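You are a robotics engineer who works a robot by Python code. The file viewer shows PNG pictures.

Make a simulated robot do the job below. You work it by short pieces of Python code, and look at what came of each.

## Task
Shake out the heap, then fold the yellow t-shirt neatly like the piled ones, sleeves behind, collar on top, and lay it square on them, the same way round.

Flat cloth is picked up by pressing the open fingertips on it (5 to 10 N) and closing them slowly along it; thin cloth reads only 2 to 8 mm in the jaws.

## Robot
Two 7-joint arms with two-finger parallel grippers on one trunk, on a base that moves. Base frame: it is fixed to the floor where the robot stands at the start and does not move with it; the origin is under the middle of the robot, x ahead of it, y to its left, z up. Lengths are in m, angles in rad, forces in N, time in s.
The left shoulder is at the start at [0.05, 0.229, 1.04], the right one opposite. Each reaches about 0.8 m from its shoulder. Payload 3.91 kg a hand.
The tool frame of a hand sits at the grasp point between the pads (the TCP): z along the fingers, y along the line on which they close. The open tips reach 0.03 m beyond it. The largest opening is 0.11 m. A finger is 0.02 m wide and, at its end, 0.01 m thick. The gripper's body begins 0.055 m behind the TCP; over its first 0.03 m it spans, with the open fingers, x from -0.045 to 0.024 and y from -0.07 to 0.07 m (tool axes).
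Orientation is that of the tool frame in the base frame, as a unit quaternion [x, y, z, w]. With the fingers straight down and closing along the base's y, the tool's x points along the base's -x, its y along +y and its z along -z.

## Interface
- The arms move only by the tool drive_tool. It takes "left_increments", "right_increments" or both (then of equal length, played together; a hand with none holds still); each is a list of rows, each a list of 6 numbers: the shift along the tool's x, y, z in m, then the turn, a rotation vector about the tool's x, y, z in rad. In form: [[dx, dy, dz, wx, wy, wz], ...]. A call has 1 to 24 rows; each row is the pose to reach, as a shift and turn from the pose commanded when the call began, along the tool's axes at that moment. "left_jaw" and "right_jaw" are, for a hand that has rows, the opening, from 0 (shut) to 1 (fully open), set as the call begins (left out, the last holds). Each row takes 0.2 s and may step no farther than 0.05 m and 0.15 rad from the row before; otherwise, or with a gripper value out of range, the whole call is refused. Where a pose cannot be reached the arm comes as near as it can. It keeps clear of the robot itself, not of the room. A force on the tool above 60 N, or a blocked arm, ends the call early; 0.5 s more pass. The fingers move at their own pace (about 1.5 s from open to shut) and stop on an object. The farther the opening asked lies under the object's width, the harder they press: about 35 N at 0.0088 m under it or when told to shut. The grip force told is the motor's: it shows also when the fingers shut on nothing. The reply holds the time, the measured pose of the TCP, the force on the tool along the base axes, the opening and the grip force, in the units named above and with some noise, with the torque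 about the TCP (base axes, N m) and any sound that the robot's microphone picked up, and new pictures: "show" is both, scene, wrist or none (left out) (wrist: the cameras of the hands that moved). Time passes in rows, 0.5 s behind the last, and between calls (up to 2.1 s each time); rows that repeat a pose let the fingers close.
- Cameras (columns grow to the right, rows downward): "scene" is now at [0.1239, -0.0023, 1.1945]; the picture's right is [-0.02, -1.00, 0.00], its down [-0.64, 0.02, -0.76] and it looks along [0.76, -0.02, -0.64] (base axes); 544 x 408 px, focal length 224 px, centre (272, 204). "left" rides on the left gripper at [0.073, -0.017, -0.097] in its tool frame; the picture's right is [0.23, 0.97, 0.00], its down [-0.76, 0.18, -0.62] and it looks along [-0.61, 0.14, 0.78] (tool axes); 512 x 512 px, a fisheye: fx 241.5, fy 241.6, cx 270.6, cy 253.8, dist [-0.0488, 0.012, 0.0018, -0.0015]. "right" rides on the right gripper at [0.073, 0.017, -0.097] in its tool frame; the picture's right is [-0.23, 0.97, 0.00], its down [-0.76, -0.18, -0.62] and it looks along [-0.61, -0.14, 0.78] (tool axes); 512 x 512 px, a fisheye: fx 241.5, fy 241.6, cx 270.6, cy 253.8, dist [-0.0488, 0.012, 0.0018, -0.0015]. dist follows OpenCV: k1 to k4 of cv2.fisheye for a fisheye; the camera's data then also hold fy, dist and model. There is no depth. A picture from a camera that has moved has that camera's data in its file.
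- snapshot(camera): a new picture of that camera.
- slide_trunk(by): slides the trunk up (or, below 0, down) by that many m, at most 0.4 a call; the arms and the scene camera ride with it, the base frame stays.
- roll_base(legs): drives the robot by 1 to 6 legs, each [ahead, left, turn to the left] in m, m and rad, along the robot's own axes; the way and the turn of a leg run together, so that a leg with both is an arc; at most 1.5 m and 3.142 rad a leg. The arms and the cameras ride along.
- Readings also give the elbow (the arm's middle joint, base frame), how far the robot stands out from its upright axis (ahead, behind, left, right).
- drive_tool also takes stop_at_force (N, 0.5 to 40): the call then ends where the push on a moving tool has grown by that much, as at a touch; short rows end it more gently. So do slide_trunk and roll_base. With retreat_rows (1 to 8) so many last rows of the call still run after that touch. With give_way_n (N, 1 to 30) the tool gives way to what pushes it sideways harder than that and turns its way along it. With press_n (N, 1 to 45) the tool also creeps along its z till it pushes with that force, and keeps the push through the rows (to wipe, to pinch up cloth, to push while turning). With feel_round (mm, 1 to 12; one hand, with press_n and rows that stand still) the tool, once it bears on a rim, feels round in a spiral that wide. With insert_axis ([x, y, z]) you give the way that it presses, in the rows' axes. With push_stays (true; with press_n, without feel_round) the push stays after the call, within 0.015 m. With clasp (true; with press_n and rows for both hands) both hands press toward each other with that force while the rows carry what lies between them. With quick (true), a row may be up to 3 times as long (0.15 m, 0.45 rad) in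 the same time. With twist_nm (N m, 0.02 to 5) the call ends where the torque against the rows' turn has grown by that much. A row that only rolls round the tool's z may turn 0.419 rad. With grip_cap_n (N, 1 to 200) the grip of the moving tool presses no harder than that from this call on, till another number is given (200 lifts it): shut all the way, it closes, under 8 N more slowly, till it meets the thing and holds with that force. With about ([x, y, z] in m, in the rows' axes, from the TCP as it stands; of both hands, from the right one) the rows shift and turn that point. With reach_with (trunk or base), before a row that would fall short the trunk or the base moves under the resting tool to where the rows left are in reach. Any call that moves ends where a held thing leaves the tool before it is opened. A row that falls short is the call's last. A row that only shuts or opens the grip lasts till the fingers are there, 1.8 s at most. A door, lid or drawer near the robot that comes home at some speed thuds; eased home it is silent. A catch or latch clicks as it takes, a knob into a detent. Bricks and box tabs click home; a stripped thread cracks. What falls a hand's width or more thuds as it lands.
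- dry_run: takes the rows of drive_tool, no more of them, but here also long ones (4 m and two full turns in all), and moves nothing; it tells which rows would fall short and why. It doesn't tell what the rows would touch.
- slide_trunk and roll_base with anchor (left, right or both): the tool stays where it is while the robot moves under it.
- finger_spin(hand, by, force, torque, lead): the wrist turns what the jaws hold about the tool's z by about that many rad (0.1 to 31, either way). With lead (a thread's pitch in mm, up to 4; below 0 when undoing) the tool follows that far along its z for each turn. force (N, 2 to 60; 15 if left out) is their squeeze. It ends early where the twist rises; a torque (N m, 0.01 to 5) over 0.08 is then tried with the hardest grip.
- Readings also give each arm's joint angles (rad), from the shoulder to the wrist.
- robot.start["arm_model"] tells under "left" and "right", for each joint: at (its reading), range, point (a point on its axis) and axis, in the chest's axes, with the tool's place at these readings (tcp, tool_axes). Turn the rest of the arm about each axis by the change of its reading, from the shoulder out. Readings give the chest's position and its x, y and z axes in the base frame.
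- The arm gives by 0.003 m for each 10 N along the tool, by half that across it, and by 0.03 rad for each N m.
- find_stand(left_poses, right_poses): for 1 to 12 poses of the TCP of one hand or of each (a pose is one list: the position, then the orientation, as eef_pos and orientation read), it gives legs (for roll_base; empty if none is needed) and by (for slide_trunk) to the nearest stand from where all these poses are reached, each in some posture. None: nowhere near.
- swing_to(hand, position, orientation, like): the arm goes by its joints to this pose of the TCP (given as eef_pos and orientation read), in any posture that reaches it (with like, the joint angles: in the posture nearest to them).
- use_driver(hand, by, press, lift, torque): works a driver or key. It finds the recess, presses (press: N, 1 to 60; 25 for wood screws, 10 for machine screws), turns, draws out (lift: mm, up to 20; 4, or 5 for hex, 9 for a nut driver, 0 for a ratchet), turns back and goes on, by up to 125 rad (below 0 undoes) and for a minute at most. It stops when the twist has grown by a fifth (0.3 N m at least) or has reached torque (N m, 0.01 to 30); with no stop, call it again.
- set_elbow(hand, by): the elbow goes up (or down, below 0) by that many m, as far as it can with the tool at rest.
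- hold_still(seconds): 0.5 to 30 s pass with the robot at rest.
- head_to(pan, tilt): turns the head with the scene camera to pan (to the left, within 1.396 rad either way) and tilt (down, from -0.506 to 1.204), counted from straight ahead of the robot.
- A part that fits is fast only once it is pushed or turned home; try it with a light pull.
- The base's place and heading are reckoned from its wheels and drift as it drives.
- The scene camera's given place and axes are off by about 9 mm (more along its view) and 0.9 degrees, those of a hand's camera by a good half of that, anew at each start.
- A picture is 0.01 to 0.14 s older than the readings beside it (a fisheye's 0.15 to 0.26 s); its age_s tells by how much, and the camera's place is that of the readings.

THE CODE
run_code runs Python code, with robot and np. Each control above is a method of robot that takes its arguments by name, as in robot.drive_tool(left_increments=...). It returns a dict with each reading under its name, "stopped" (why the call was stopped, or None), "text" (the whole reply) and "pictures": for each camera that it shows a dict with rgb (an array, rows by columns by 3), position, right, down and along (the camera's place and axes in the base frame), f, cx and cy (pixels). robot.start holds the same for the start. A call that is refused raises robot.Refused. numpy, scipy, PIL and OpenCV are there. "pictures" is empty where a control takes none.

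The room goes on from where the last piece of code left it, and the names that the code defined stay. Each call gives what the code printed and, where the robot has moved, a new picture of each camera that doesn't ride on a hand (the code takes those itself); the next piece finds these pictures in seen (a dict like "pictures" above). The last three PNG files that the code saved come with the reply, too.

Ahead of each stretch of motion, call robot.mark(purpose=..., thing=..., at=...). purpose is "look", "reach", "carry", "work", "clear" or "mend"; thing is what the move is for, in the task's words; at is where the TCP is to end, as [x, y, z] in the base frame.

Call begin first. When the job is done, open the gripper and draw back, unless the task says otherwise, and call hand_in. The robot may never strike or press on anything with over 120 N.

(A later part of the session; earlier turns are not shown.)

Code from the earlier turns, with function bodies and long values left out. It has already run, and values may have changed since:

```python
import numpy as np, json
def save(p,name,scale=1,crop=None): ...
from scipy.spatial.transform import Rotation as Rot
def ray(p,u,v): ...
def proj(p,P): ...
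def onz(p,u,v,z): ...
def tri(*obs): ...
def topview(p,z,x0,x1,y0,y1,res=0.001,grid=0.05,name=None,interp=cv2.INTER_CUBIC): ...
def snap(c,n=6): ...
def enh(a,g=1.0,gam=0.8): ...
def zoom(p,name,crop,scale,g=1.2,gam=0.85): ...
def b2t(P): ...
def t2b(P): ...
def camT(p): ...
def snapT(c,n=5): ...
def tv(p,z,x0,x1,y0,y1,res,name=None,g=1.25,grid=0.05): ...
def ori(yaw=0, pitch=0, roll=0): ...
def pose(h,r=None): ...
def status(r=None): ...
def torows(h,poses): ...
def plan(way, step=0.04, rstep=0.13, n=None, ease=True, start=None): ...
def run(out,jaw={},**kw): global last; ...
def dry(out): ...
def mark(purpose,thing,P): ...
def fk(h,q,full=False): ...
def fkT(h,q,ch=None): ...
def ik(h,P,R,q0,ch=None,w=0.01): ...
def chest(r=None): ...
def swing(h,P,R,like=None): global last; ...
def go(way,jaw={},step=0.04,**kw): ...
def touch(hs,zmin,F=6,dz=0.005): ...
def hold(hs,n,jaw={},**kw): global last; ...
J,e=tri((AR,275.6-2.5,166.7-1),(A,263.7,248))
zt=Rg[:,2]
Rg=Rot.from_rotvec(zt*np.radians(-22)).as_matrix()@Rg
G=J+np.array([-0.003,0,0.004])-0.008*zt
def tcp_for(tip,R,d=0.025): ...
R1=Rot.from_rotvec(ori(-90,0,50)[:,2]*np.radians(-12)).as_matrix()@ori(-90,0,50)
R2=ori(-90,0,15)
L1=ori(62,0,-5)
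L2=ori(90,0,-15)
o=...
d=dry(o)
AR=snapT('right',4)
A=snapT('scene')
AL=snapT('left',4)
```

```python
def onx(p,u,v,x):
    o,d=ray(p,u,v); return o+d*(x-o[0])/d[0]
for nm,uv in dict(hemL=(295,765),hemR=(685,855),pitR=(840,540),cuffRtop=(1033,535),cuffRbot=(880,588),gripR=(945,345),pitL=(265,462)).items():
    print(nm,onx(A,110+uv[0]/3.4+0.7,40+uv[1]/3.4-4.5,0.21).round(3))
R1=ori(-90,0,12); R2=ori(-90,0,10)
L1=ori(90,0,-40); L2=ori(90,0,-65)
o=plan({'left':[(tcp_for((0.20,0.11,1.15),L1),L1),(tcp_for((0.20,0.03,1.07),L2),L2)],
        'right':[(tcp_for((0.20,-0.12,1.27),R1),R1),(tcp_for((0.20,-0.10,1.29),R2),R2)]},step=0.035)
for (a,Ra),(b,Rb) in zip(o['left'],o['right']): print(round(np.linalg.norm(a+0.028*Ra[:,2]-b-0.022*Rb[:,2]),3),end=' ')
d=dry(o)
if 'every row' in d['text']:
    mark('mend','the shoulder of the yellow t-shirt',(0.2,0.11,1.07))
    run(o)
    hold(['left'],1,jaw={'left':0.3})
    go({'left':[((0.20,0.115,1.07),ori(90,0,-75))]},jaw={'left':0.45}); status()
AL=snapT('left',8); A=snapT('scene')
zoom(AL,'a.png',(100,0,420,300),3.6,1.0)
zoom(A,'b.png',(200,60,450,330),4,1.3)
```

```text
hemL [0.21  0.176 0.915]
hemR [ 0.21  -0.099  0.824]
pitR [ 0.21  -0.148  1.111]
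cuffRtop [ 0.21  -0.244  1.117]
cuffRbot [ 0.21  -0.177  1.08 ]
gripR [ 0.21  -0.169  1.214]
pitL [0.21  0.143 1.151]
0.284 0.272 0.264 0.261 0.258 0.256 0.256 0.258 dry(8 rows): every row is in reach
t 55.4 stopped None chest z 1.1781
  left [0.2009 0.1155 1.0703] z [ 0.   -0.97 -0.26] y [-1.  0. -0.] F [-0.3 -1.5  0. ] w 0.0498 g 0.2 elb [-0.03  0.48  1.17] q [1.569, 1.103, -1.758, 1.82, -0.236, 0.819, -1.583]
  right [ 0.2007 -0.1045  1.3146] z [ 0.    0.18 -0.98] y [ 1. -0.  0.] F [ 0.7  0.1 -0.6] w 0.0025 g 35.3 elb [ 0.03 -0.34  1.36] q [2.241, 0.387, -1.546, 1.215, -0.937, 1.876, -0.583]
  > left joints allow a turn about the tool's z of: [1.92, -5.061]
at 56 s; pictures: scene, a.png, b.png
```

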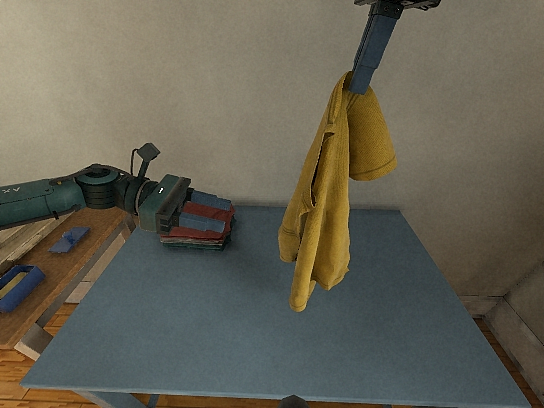

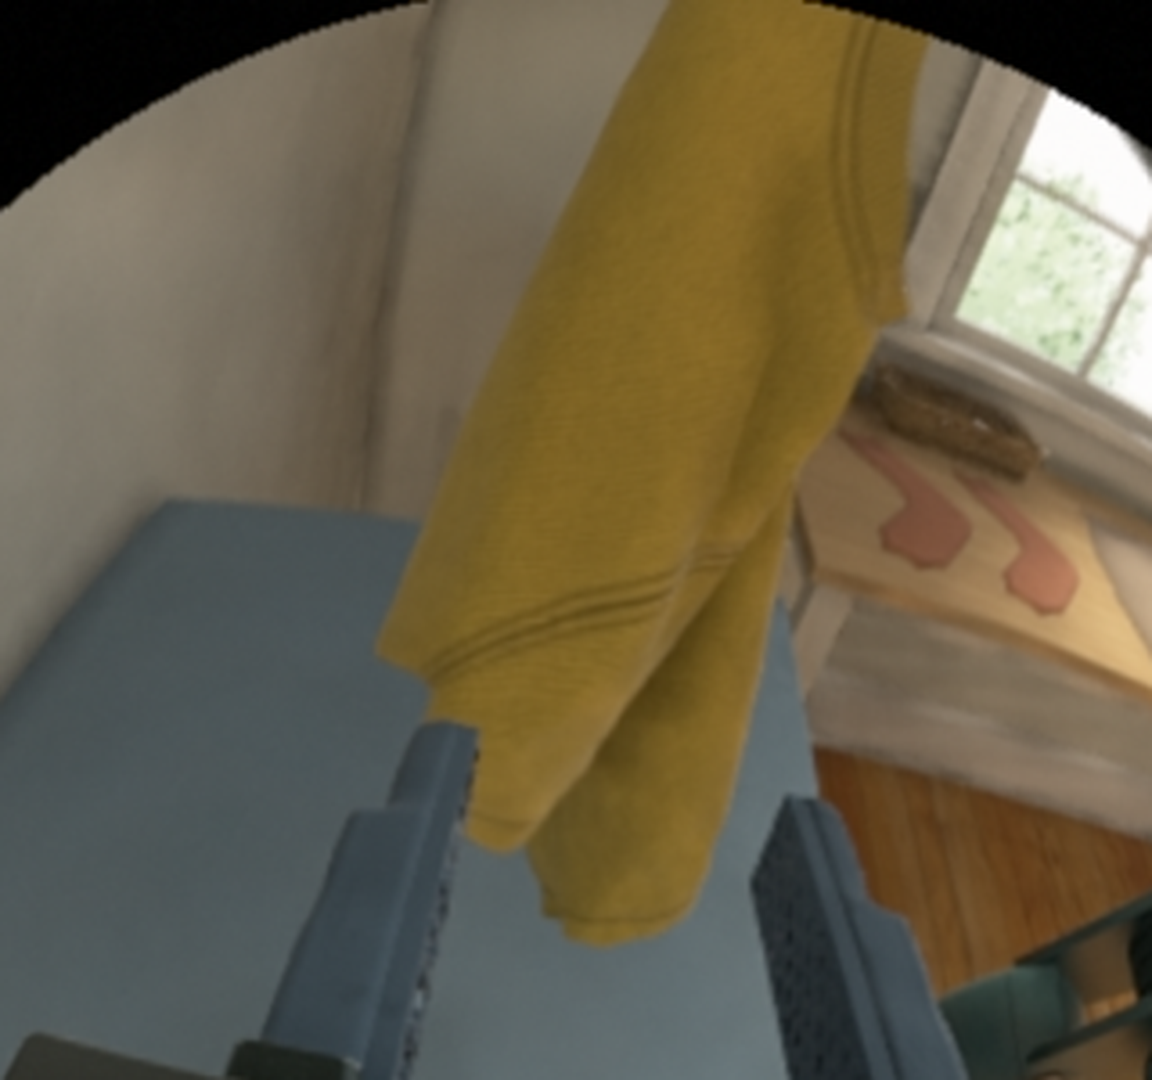

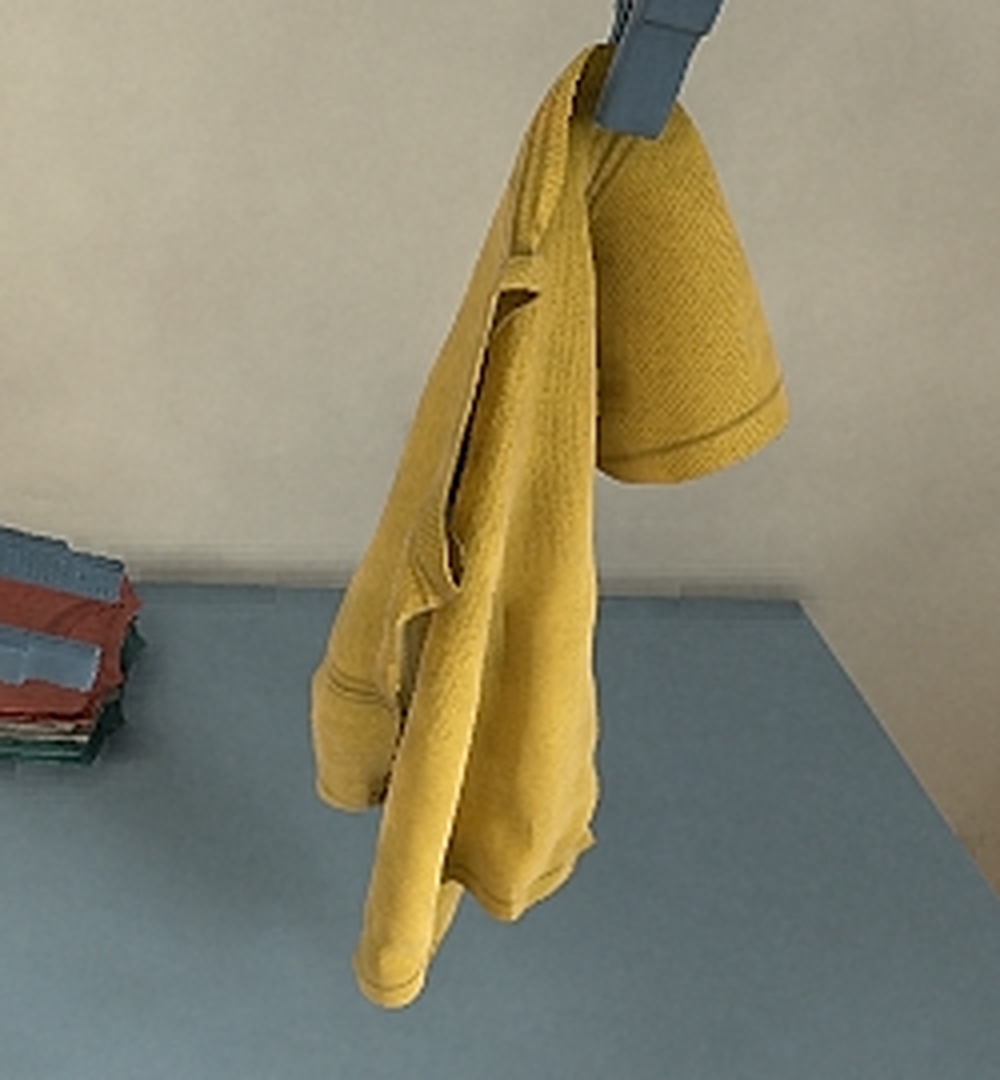

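```python
print(tri((AL,307,153.3),(A,300.7,231.8)), tri((AL,100+905/3.6,318/3.6),(A,200+462/4+0.7,60+590/4-4.5)))
Rr=ori(-180,0,5)
o=plan({'right':[(tcp_for((0.15,-0.06,1.29),Rr),Rr)]},rstep=0.1); d=dry(o)
if 'every row' in d['text']:
    mark('mend','the shoulder of the yellow t-shirt',o['right'][-1][0])
    run(o); status()
AL=snapT('left',8); A=snapT('scene')
zoom(AL,'a.png',(100,0,420,300),3.6,1.2)
zoom(A,'b.png',(200,60,450,330),4,1.3)
```

```text
(array([ 0.16788884, -0.04692417,  1.04990333]), [0.0068, 0.0068]) (array([ 0.14273683, -0.06314121,  1.13511064]), [0.0052, 0.0052])
dry(16 rows): every row is in reach
t 59.8 stopped None chest z 1.1777
  left [0.2008 0.1151 1.0702] z [-0.   -0.97 -0.26] y [-1.  0. -0.] F [-0.1 -1.1 -0.3] w 0.0498 g 0.1 elb [-0.03  0.48  1.17] q [1.571, 1.101, -1.758, 1.82, -0.237, 0.819, -1.578]
  right [ 0.15   -0.0619  1.3145] z [-0.    0.09 -1.  ] y [ 0.   -1.   -0.09] F [ 0.4  0.3 -0.5] w 0.0025 g 34.6 elb [-0.01 -0.32  1.41] q [2.477, 0.297, -1.806, 1.33, -0.693, 1.756, 1.035]
  > right joints allow a turn about the tool's z of: [2.443, -4.189]
at 60 s; pictures: scene, a.png, b.png
```

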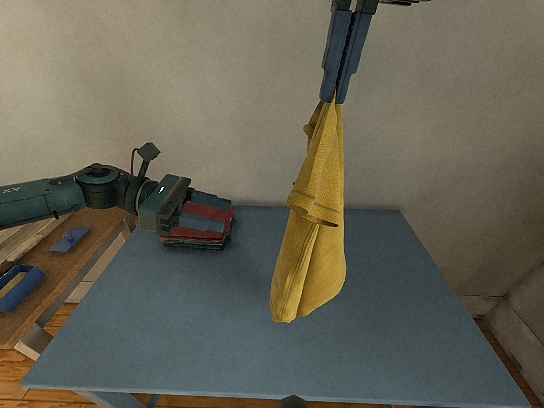

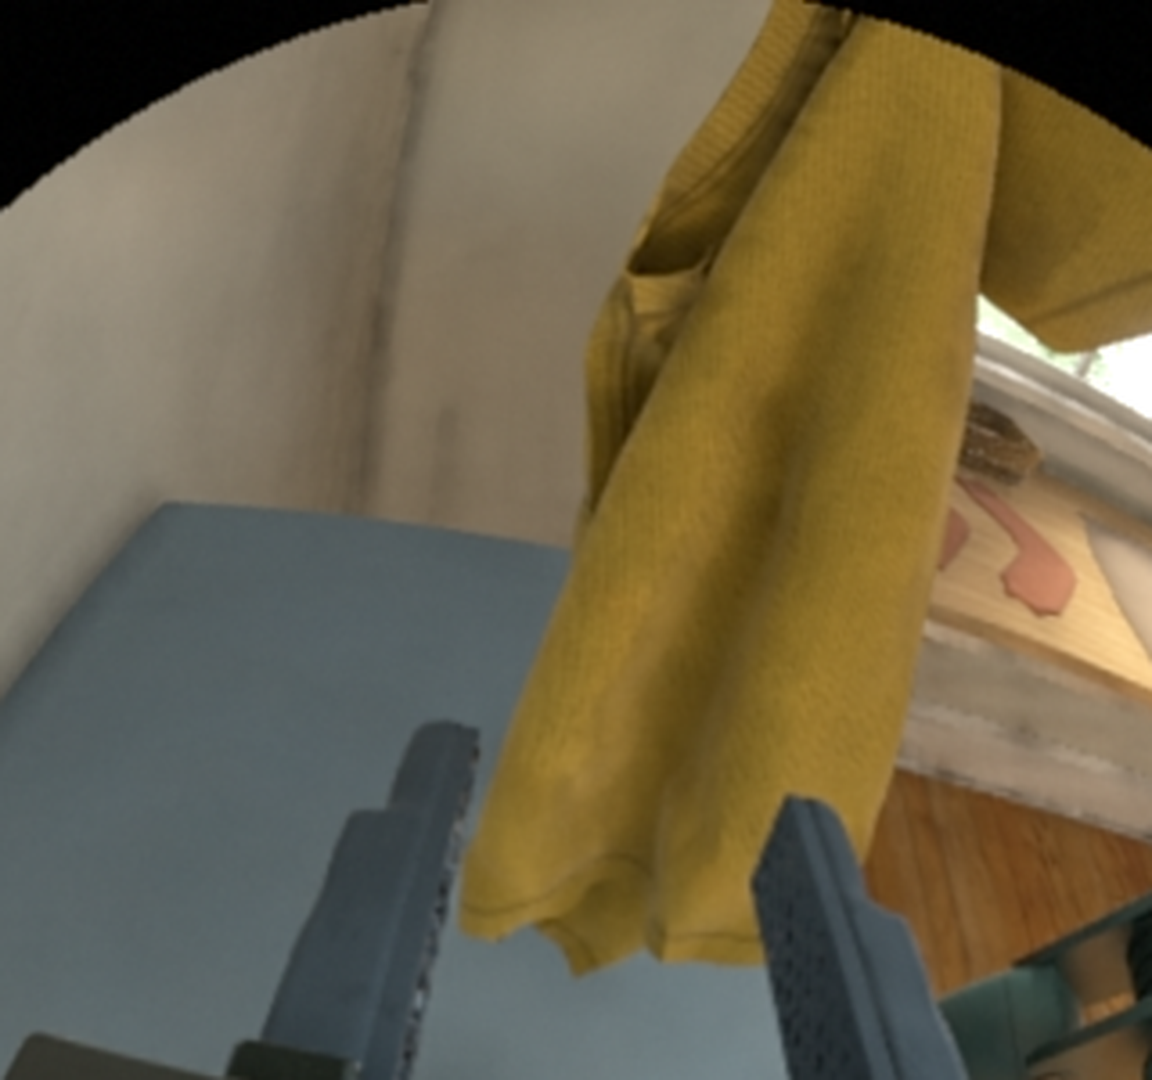

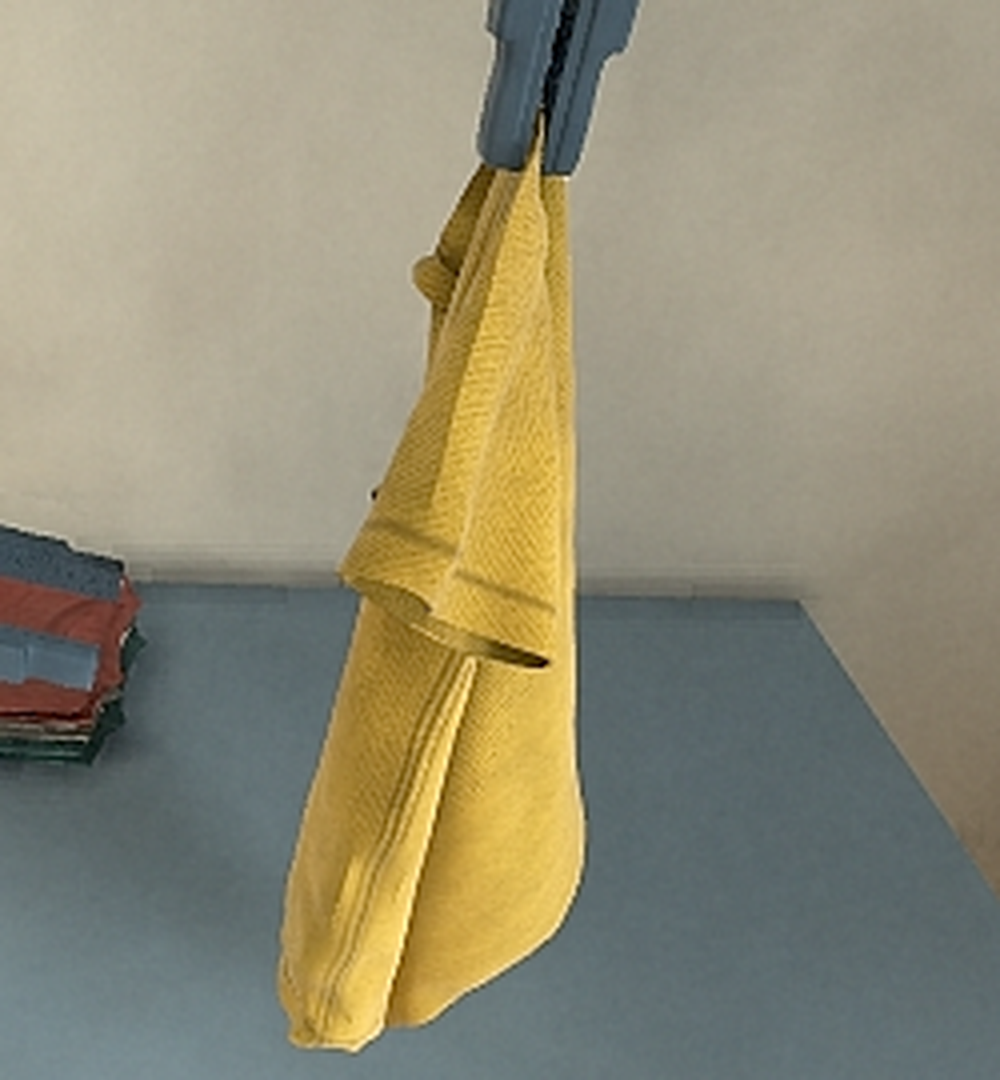

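```python
Rr=ori(-145,0,5)
o=plan({'right':[(tcp_for((0.16,-0.06,1.29),Rr),Rr)],'left':[((0.20,0.095,1.065),ori(90,0,-78))]},rstep=0.07); d=dry(o)
if 'every row' in d['text']:
    run(o); status()
AL=snapT('left',8); A=snapT('scene')
zoom(AL,'a.png',(100,0,420,300),3.6,1.2)
zoom(A,'b.png',(200,60,450,330),4,1.3)
```

```text
dry(9 rows): every row is in reach
t 64.2 stopped None chest z 1.1779
  left [0.1996 0.0954 1.0641] z [-0.   -0.98 -0.21] y [-1.  0.  0.] F [-0.1 -0.9 -0.2] w 0.0498 g 0.1 elb [-0.02  0.48  1.16] q [1.503, 1.065, -1.723, 1.827, -0.185, 0.771, -1.637]
  right [ 0.1597 -0.0621  1.3153] z [ 0.01  0.08 -1.  ] y [ 0.57 -0.82 -0.06] F [ 0.1  0.  -0.3] w 0.0025 g 34.5 elb [ 0.01 -0.32  1.4 ] q [2.393, 0.293, -1.695, 1.292, -0.796, 1.817, 0.463]
  > left joints allow a turn about the tool's z of: [2.094, -5.236]
  > right joints allow a turn about the tool's z of: [2.967, -3.491]
at 64 s; pictures: scene, a.png, b.png
```

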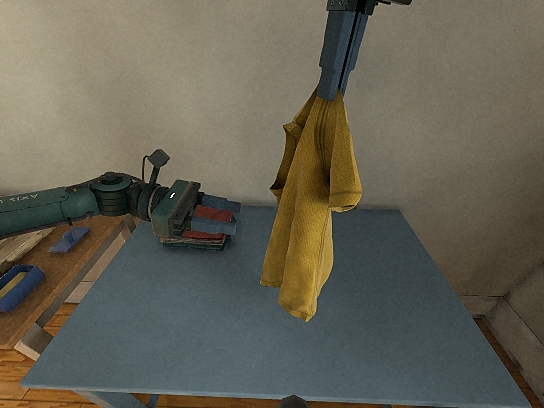

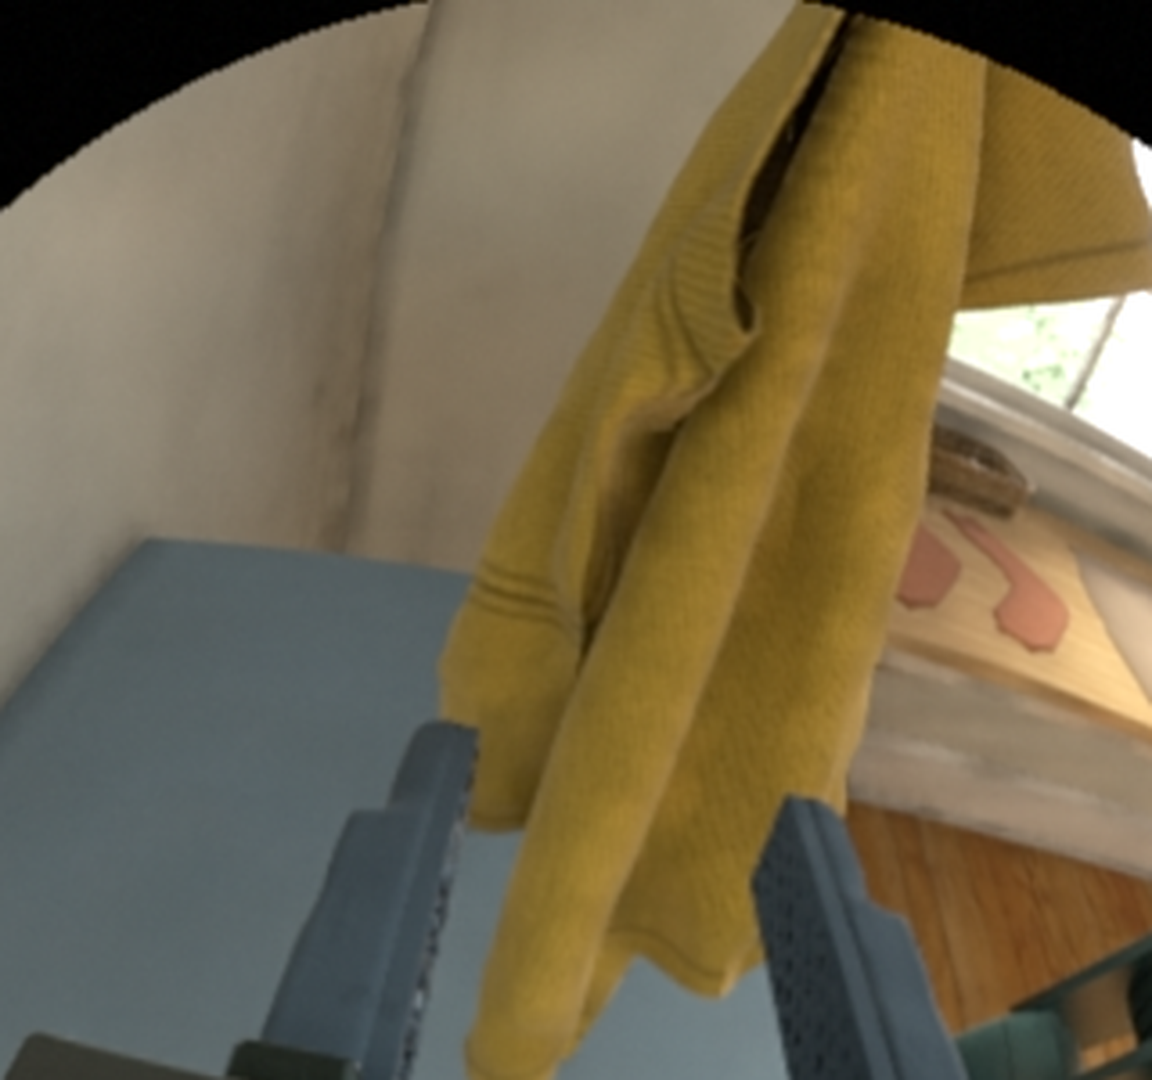

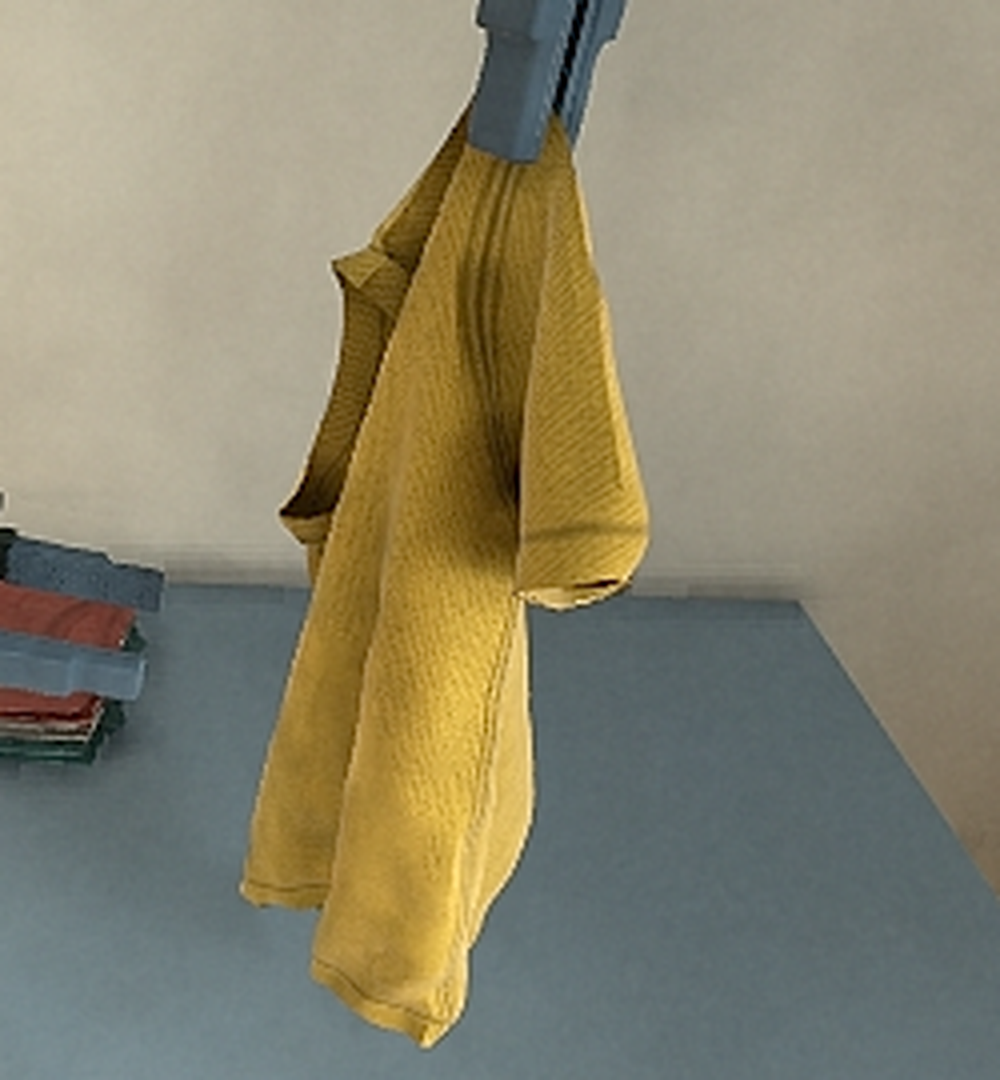

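```python
def l36(u,v): return (100+u/3.6-1.5,v/3.6)
print('collar',tri((AL,*l36(750,335)),(A,200+282/4+0.7,60+515/4-4.5)))
print('hem of fold',tri((AL,*l36(470,1050)),(A,200+243/4+0.7,60+885/4-4.5)))
for z in(1.06,1.05,1.04): print(z,onz(AL,*l36(585,625),z).round(3),onz(AL,*l36(480,585),z).round(3))
P,R=pose('left')
print(proj(AL,P+R@np.array([0.01,0.025,0.03])),proj(AL,P+R@np.array([0.01,-0.025,0.03])), 100+478/3.6,730/3.6,100+785/3.6,797/3.6)
AL3=AL;A3=A
AL=snapT('left',8); A=snapT('scene'); AR=snapT('right',8)
zoom(AL,'a.png',(200,40,350,250),5,1.3)
zoom(AR,'b.png',(120,60,400,300),4,1.2)
```

```text
collar (array([0.19566339, 0.00490103, 1.13167556]), [0.0056, 0.0056])
hem of fold (array([0.21077274, 0.02231906, 0.87097852]), [0.0088, 0.0088])
1.06 [0.209 0.02  1.06 ] [0.233 0.012 1.06 ]
1.05 [0.209 0.004 1.05 ] [ 0.235 -0.006  1.05 ]
1.04 [ 0.208 -0.013  1.04 ] [ 0.237 -0.023  1.04 ]
[313.74617055 213.0612467 ] [232.40272081 196.15999985] 232.77777777777777 202.77777777777777 318.05555555555554 221.38888888888889
at 66 s; pictures: a.png, b.png
```

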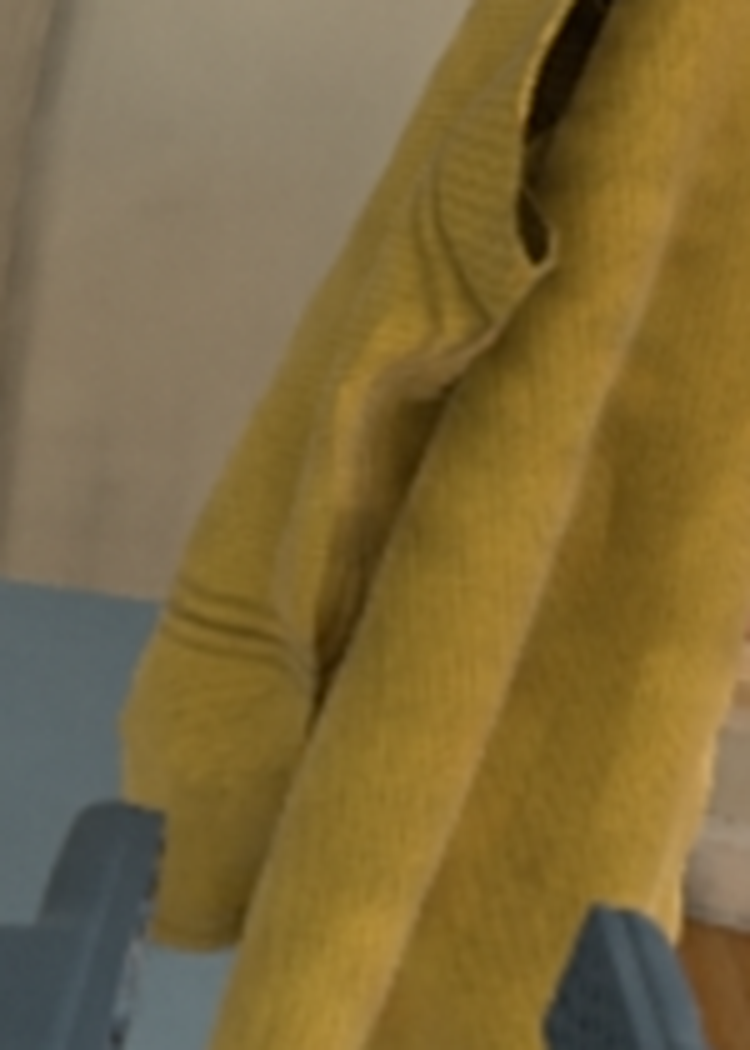

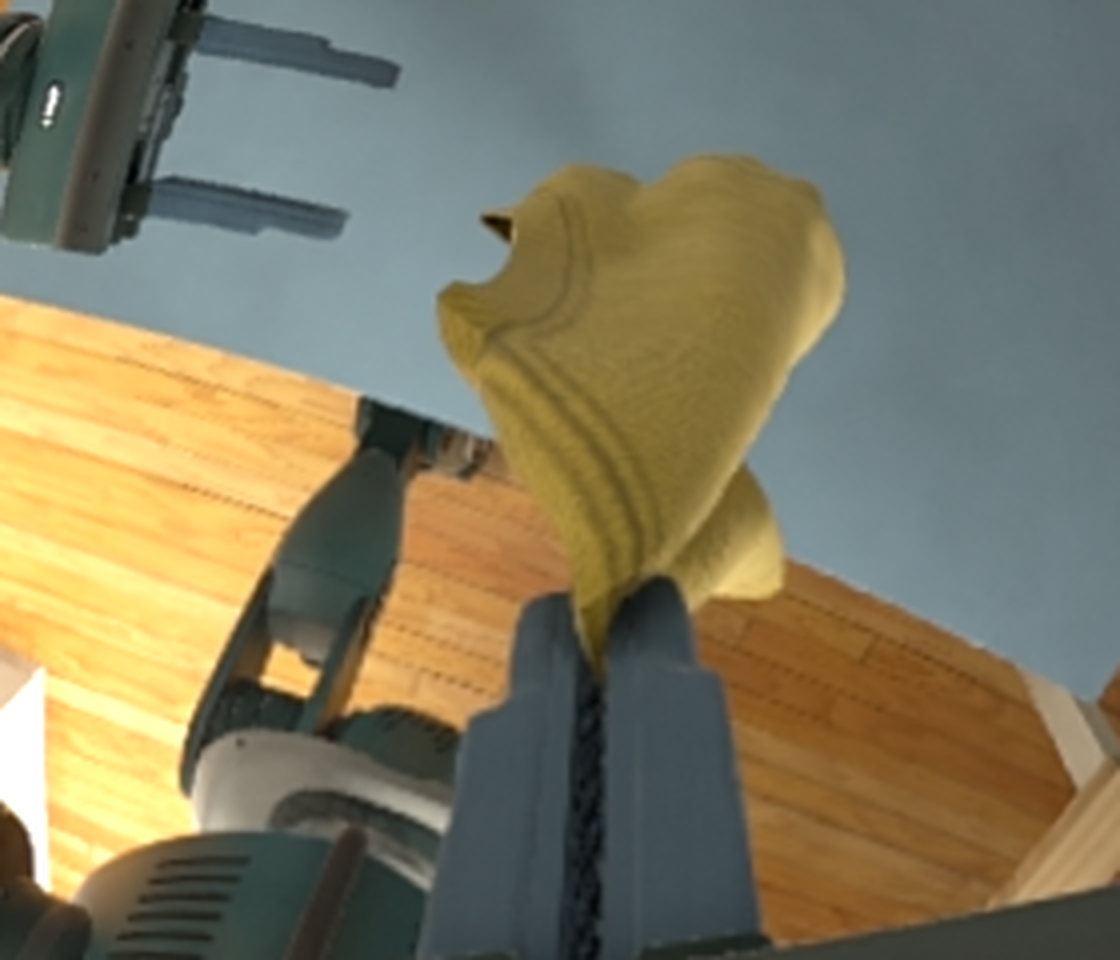

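```python
AL4=AL
Rg=ori(90,0,-82)
mark('reach','the shoulder of the yellow t-shirt',(0.225,0.0,1.06))
go({'left':[(tcp_for((0.226,0.018,1.058),Rg,0.03),Rg)]},jaw={'left':0.4},step=0.02); status()
AL=snapT('left',8); A=snapT('scene')
zoom(AL,'a.png',(180,20,400,280),4.5,1.3)
zoom(A,'b.png',(200,100,400,330),4.5,1.3)
```

```text
t 67.5 stopped None chest z 1.1779
  left [0.2266 0.0465 1.0627] z [-0.01 -0.99 -0.14] y [-1.    0.01  0.  ] F [-0.1 -1.4  0.2] w 0.044 g 0.0 elb [0.02 0.44 1.15] q [1.428, 0.895, -1.655, 1.716, -0.133, 0.719, -1.681]
  right [ 0.1596 -0.0622  1.3154] z [ 0.01  0.08 -1.  ] y [ 0.57 -0.82 -0.06] F [ 0.2  0.3 -0.6] w 0.0025 g 35.2 elb [ 0.01 -0.32  1.4 ] q [2.393, 0.293, -1.695, 1.292, -0.796, 1.817, 0.464]
  > left joints allow a turn about the tool's z of: [1.92, -5.236]
at 68 s; pictures: scene, a.png, b.png
```

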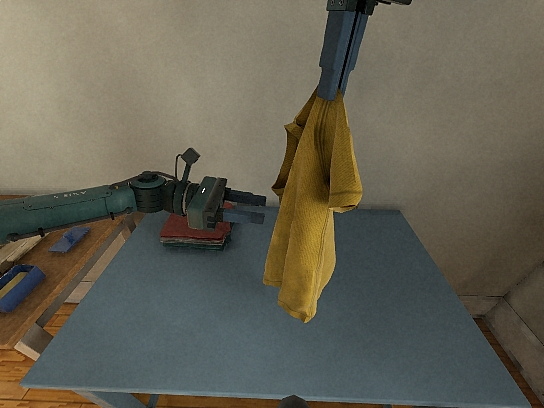

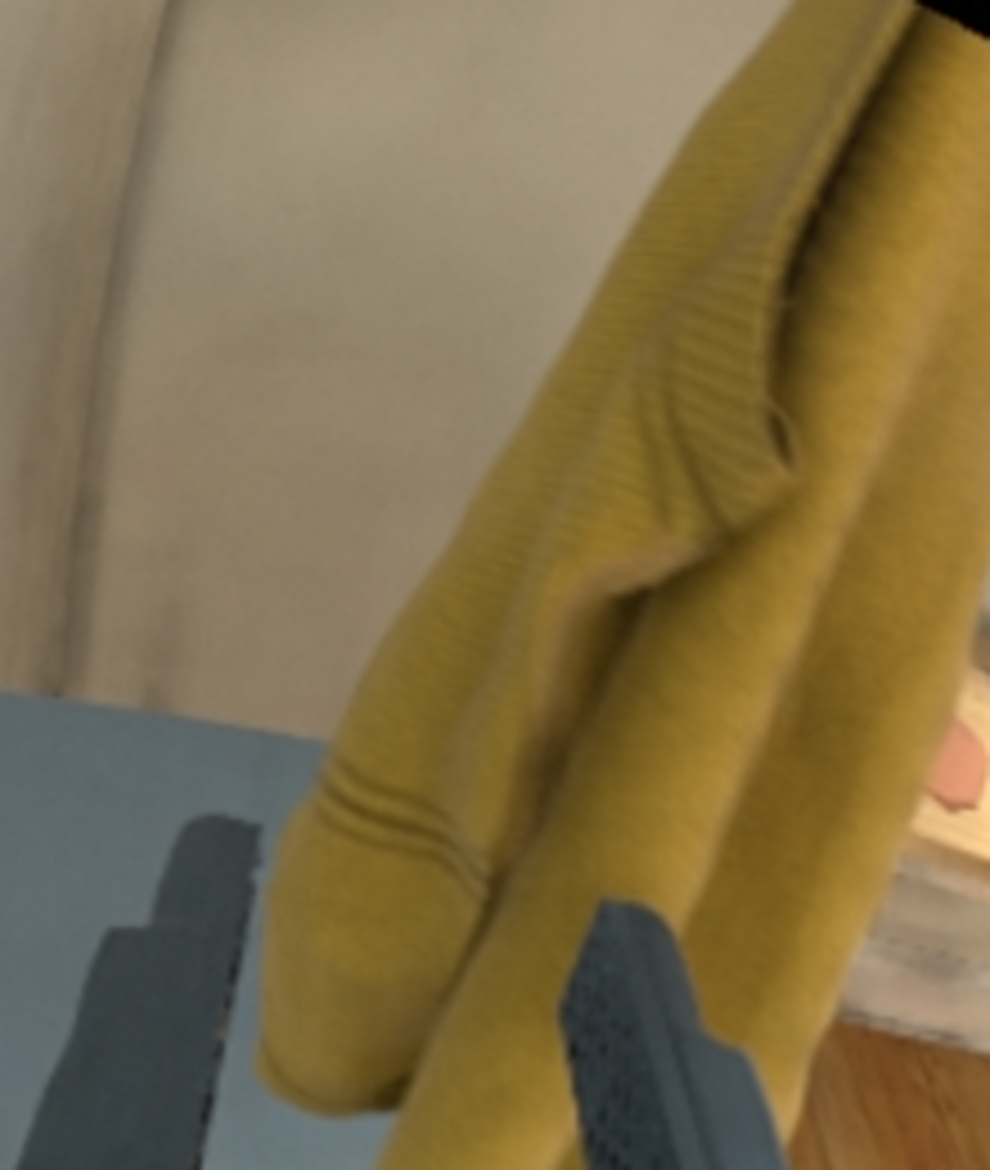

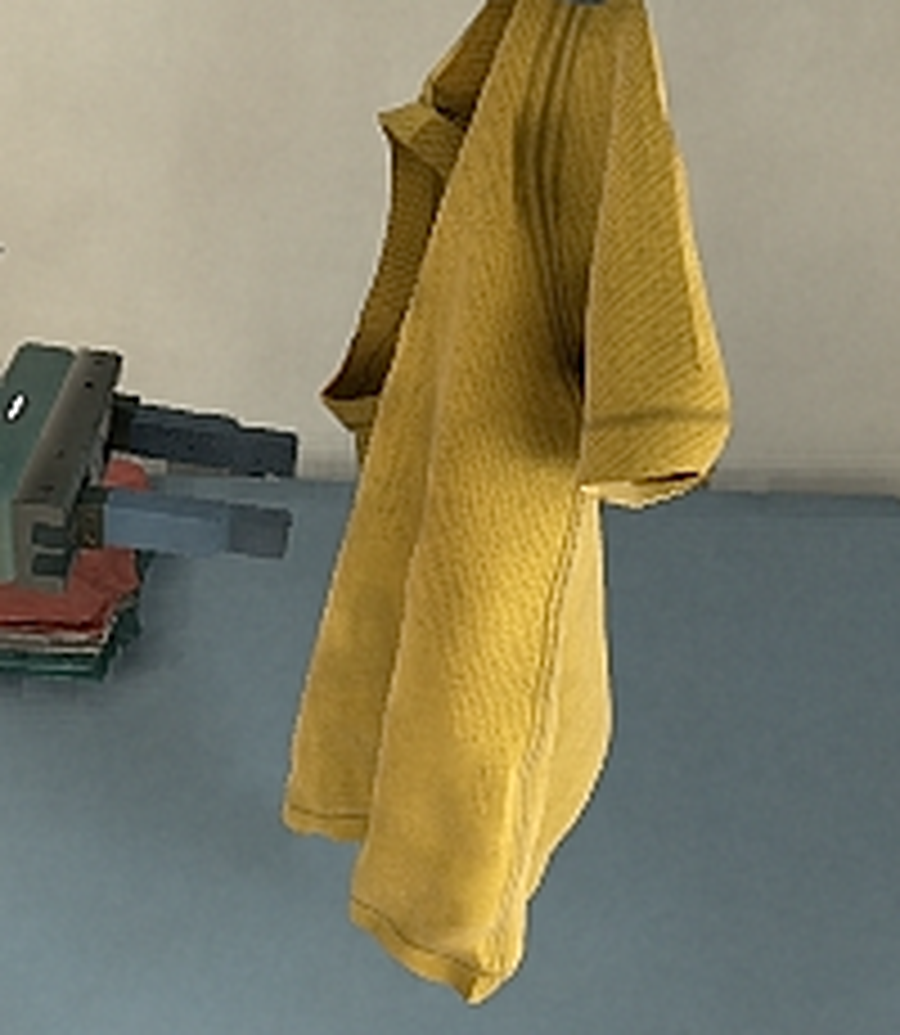

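```python
def a45(u,v): return (180+u/4.5-2,20+v/4.5-6)
def b5(u,v): return (200+u/5-2,40+v/5-6)
for nm,a,b in [('seam at crevice',(487,880),(315,668)),('seam at silhouette',(322,785),(168,603)),('collar',(790,468),(548,262)),('collar seam',(735,527),(497,322)),('hollow top',(645,595),(445,395))]:
    print(nm,tri((AL,*a45(*a)),(AL4,*b5(*b))))
P,R=pose('left')
for d in (0,0.02,0.04,0.06):
    uv=proj(AL,P+R@np.array([0.0,0.022+0.005,0.03+d])); print(d,((uv-[178,14])*4.5).round())
```

```text
seam at crevice (array([ 0.20909082, -0.02455977,  1.03888804]), [0.0007, 0.0007])
seam at silhouette (array([ 0.24160608, -0.05566665,  1.03137505]), [0.0003, 0.0003])
collar (array([ 0.19160032, -0.00925408,  1.1291823 ]), [0.0009, 0.0009])
collar seam (array([ 0.19630816, -0.007784  ,  1.11791106]), [0.0005, 0.0005])
hollow top (array([ 0.19888247, -0.02940241,  1.09742234]), [0.0007, 0.0007])
0 [599. 957.]
0.02 [581. 889.]
0.04 [566. 834.]
0.06 [554. 789.]
at 68 s; pictures: none, as the robot has not moved
```

```python
def wz(a,R): return Rot.from_euler('z',a,degrees=True).as_matrix()@R
Ra=wz(5,Rg); Rb=wz(14,Rg); Rc=wz(20,Rg)
o=plan({'left':[(tcp_for((0.241,-0.016,1.046),Ra,0.03),Ra),(tcp_for((0.217,-0.018,1.044),Rb,0.03),Rb),(tcp_for((0.223,-0.044,1.042),Rc,0.03),Rc)]},step=0.012,rstep=0.06); d=dry(o)
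if 'every row' in d['text']:
    run(o); status()
AL=snapT('left',8); A=snapT('scene')
zoom(AL,'a.png',(180,20,400,280),4.5,1.3)
zoom(A,'b.png',(200,100,400,330),4.5,1.3)
```

```text
dry(11 rows): every row is in reach
t 70.6 stopped None chest z 1.1781
  left [ 0.2123 -0.015   1.0468] z [ 0.34 -0.93 -0.14] y [-0.94 -0.34  0.  ] F [-0.3 -1.2 -0.3] w 0.044 g 0.1 elb [0.02 0.43 1.12] q [1.316, 0.845, -1.621, 2.014, -0.099, 0.014, -1.728]
  right [ 0.1596 -0.0622  1.3154] z [ 0.01  0.08 -1.  ] y [ 0.57 -0.82 -0.06] F [-0.  -0.6 -0.3] w 0.0025 g 35.2 elb [ 0.01 -0.32  1.4 ] q [2.393, 0.293, -1.695, 1.293, -0.796, 1.817, 0.464]
  > left joints allow a turn about the tool's z of: [4.014, -6.283]
at 71 s; pictures: scene, a.png, b.png
```

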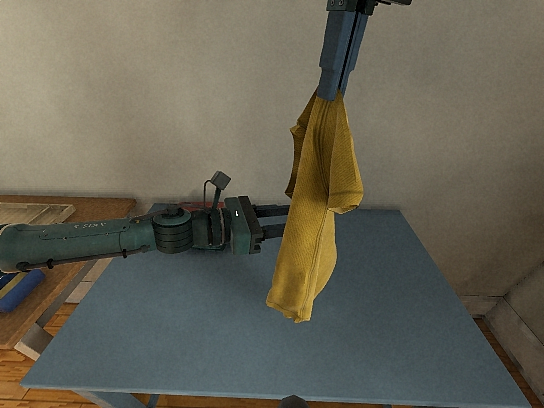

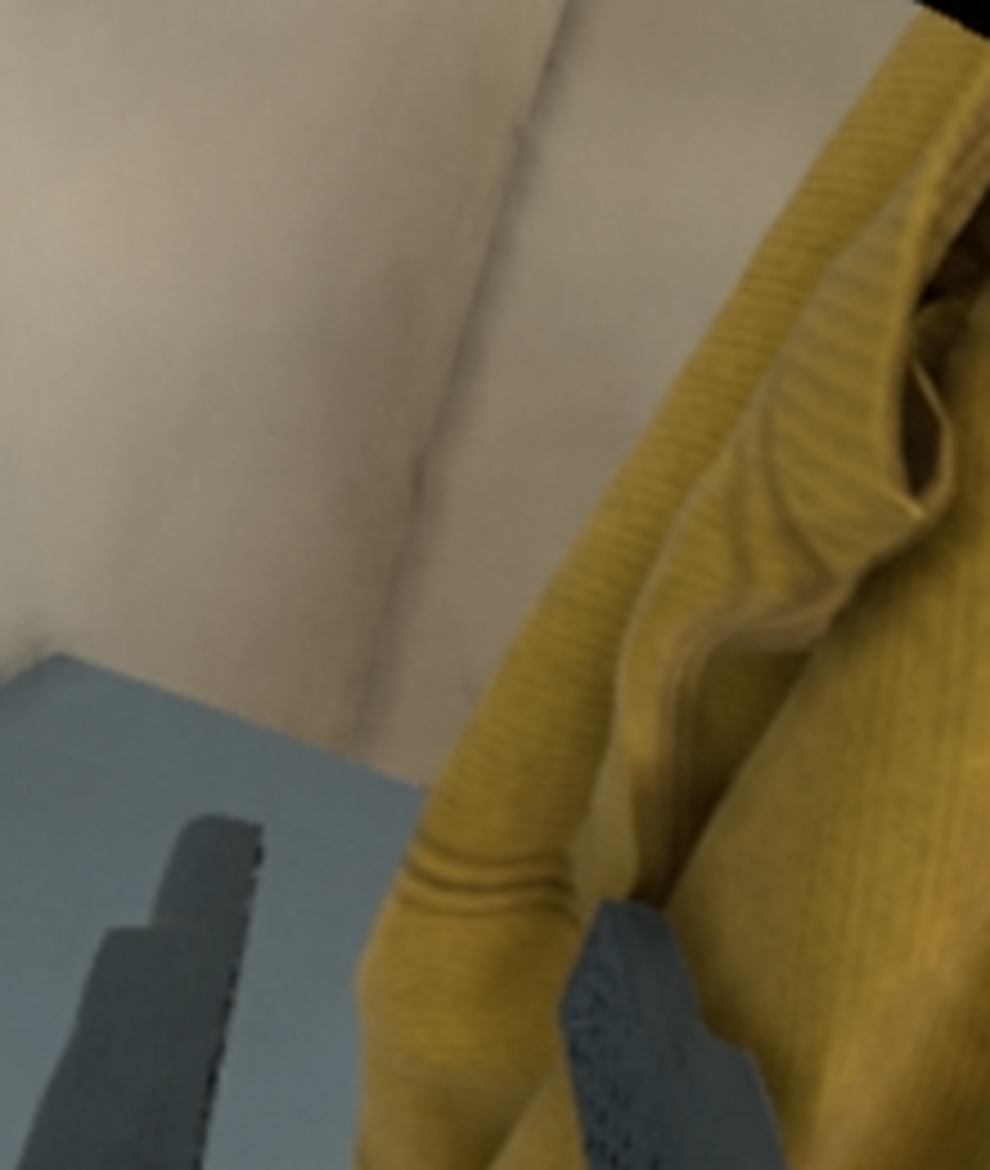

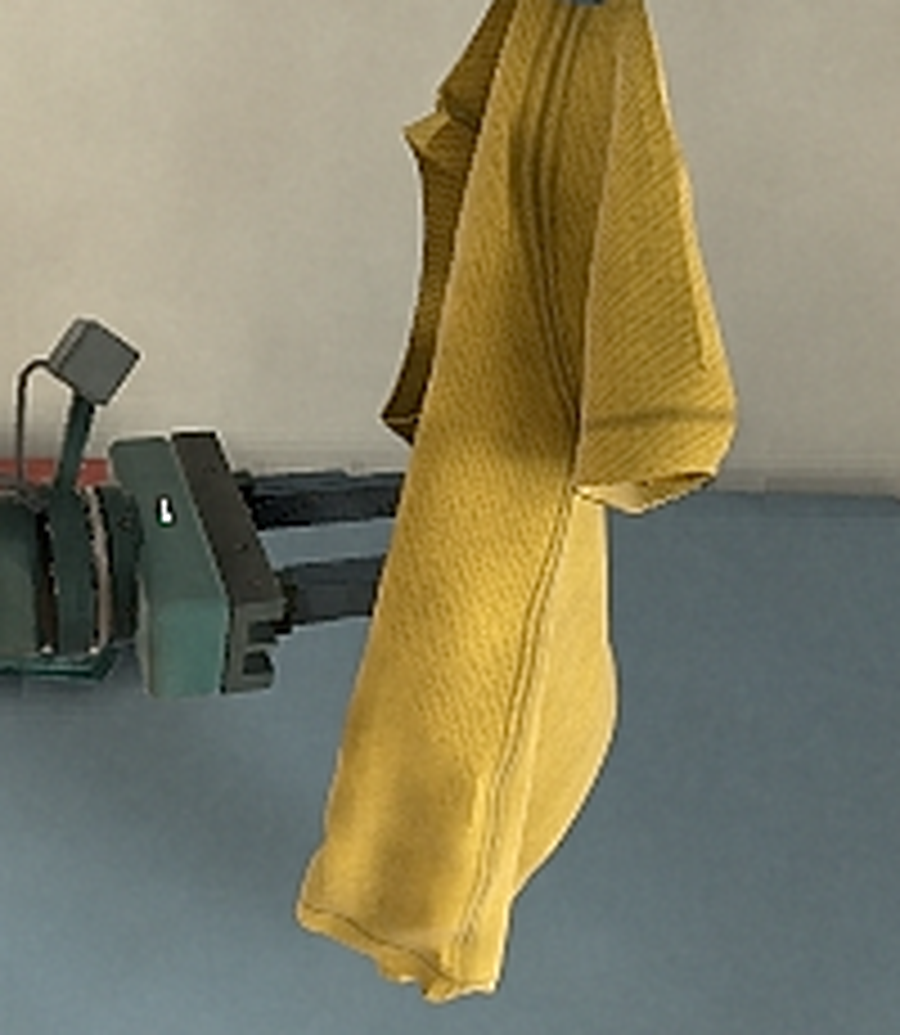

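```python
o=plan({'left':[(tcp_for((0.212,-0.024,1.042),Rc,0.03),Rc),(tcp_for((0.203,-0.028,1.042),Rc,0.03),Rc)]},step=0.007,rstep=0.06)
run(o,jaw={'left':0.53}); status()
AL=snapT('left',8); A=snapT('scene')
zoom(AL,'a.png',(180,20,400,280),4.5,1.3)
zoom(A,'b.png',(200,100,400,330),4.5,1.3)
```

```text
t 73.9 stopped None chest z 1.1781
  left [ 1.9290e-01 -5.0000e-04  1.0461e+00] z [ 0.34 -0.93 -0.14] y [-0.94 -0.35  0.  ] F [-0.1 -1.1 -0.3] w 0.058 g 0.0 elb [0.01 0.45 1.12] q [1.29, 0.918, -1.613, 2.096, -0.117, 0.003, -1.733]
  right [ 0.1596 -0.0623  1.3154] z [ 0.01  0.08 -1.  ] y [ 0.57 -0.82 -0.06] F [ 0.4 -0.4 -0.6] w 0.0025 g 35.1 elb [ 0.01 -0.32  1.4 ] q [2.393, 0.293, -1.695, 1.293, -0.796, 1.817, 0.464]
  > left joints allow a turn about the tool's z of: [4.014, -6.283]
at 74 s; pictures: scene, a.png, b.png
```

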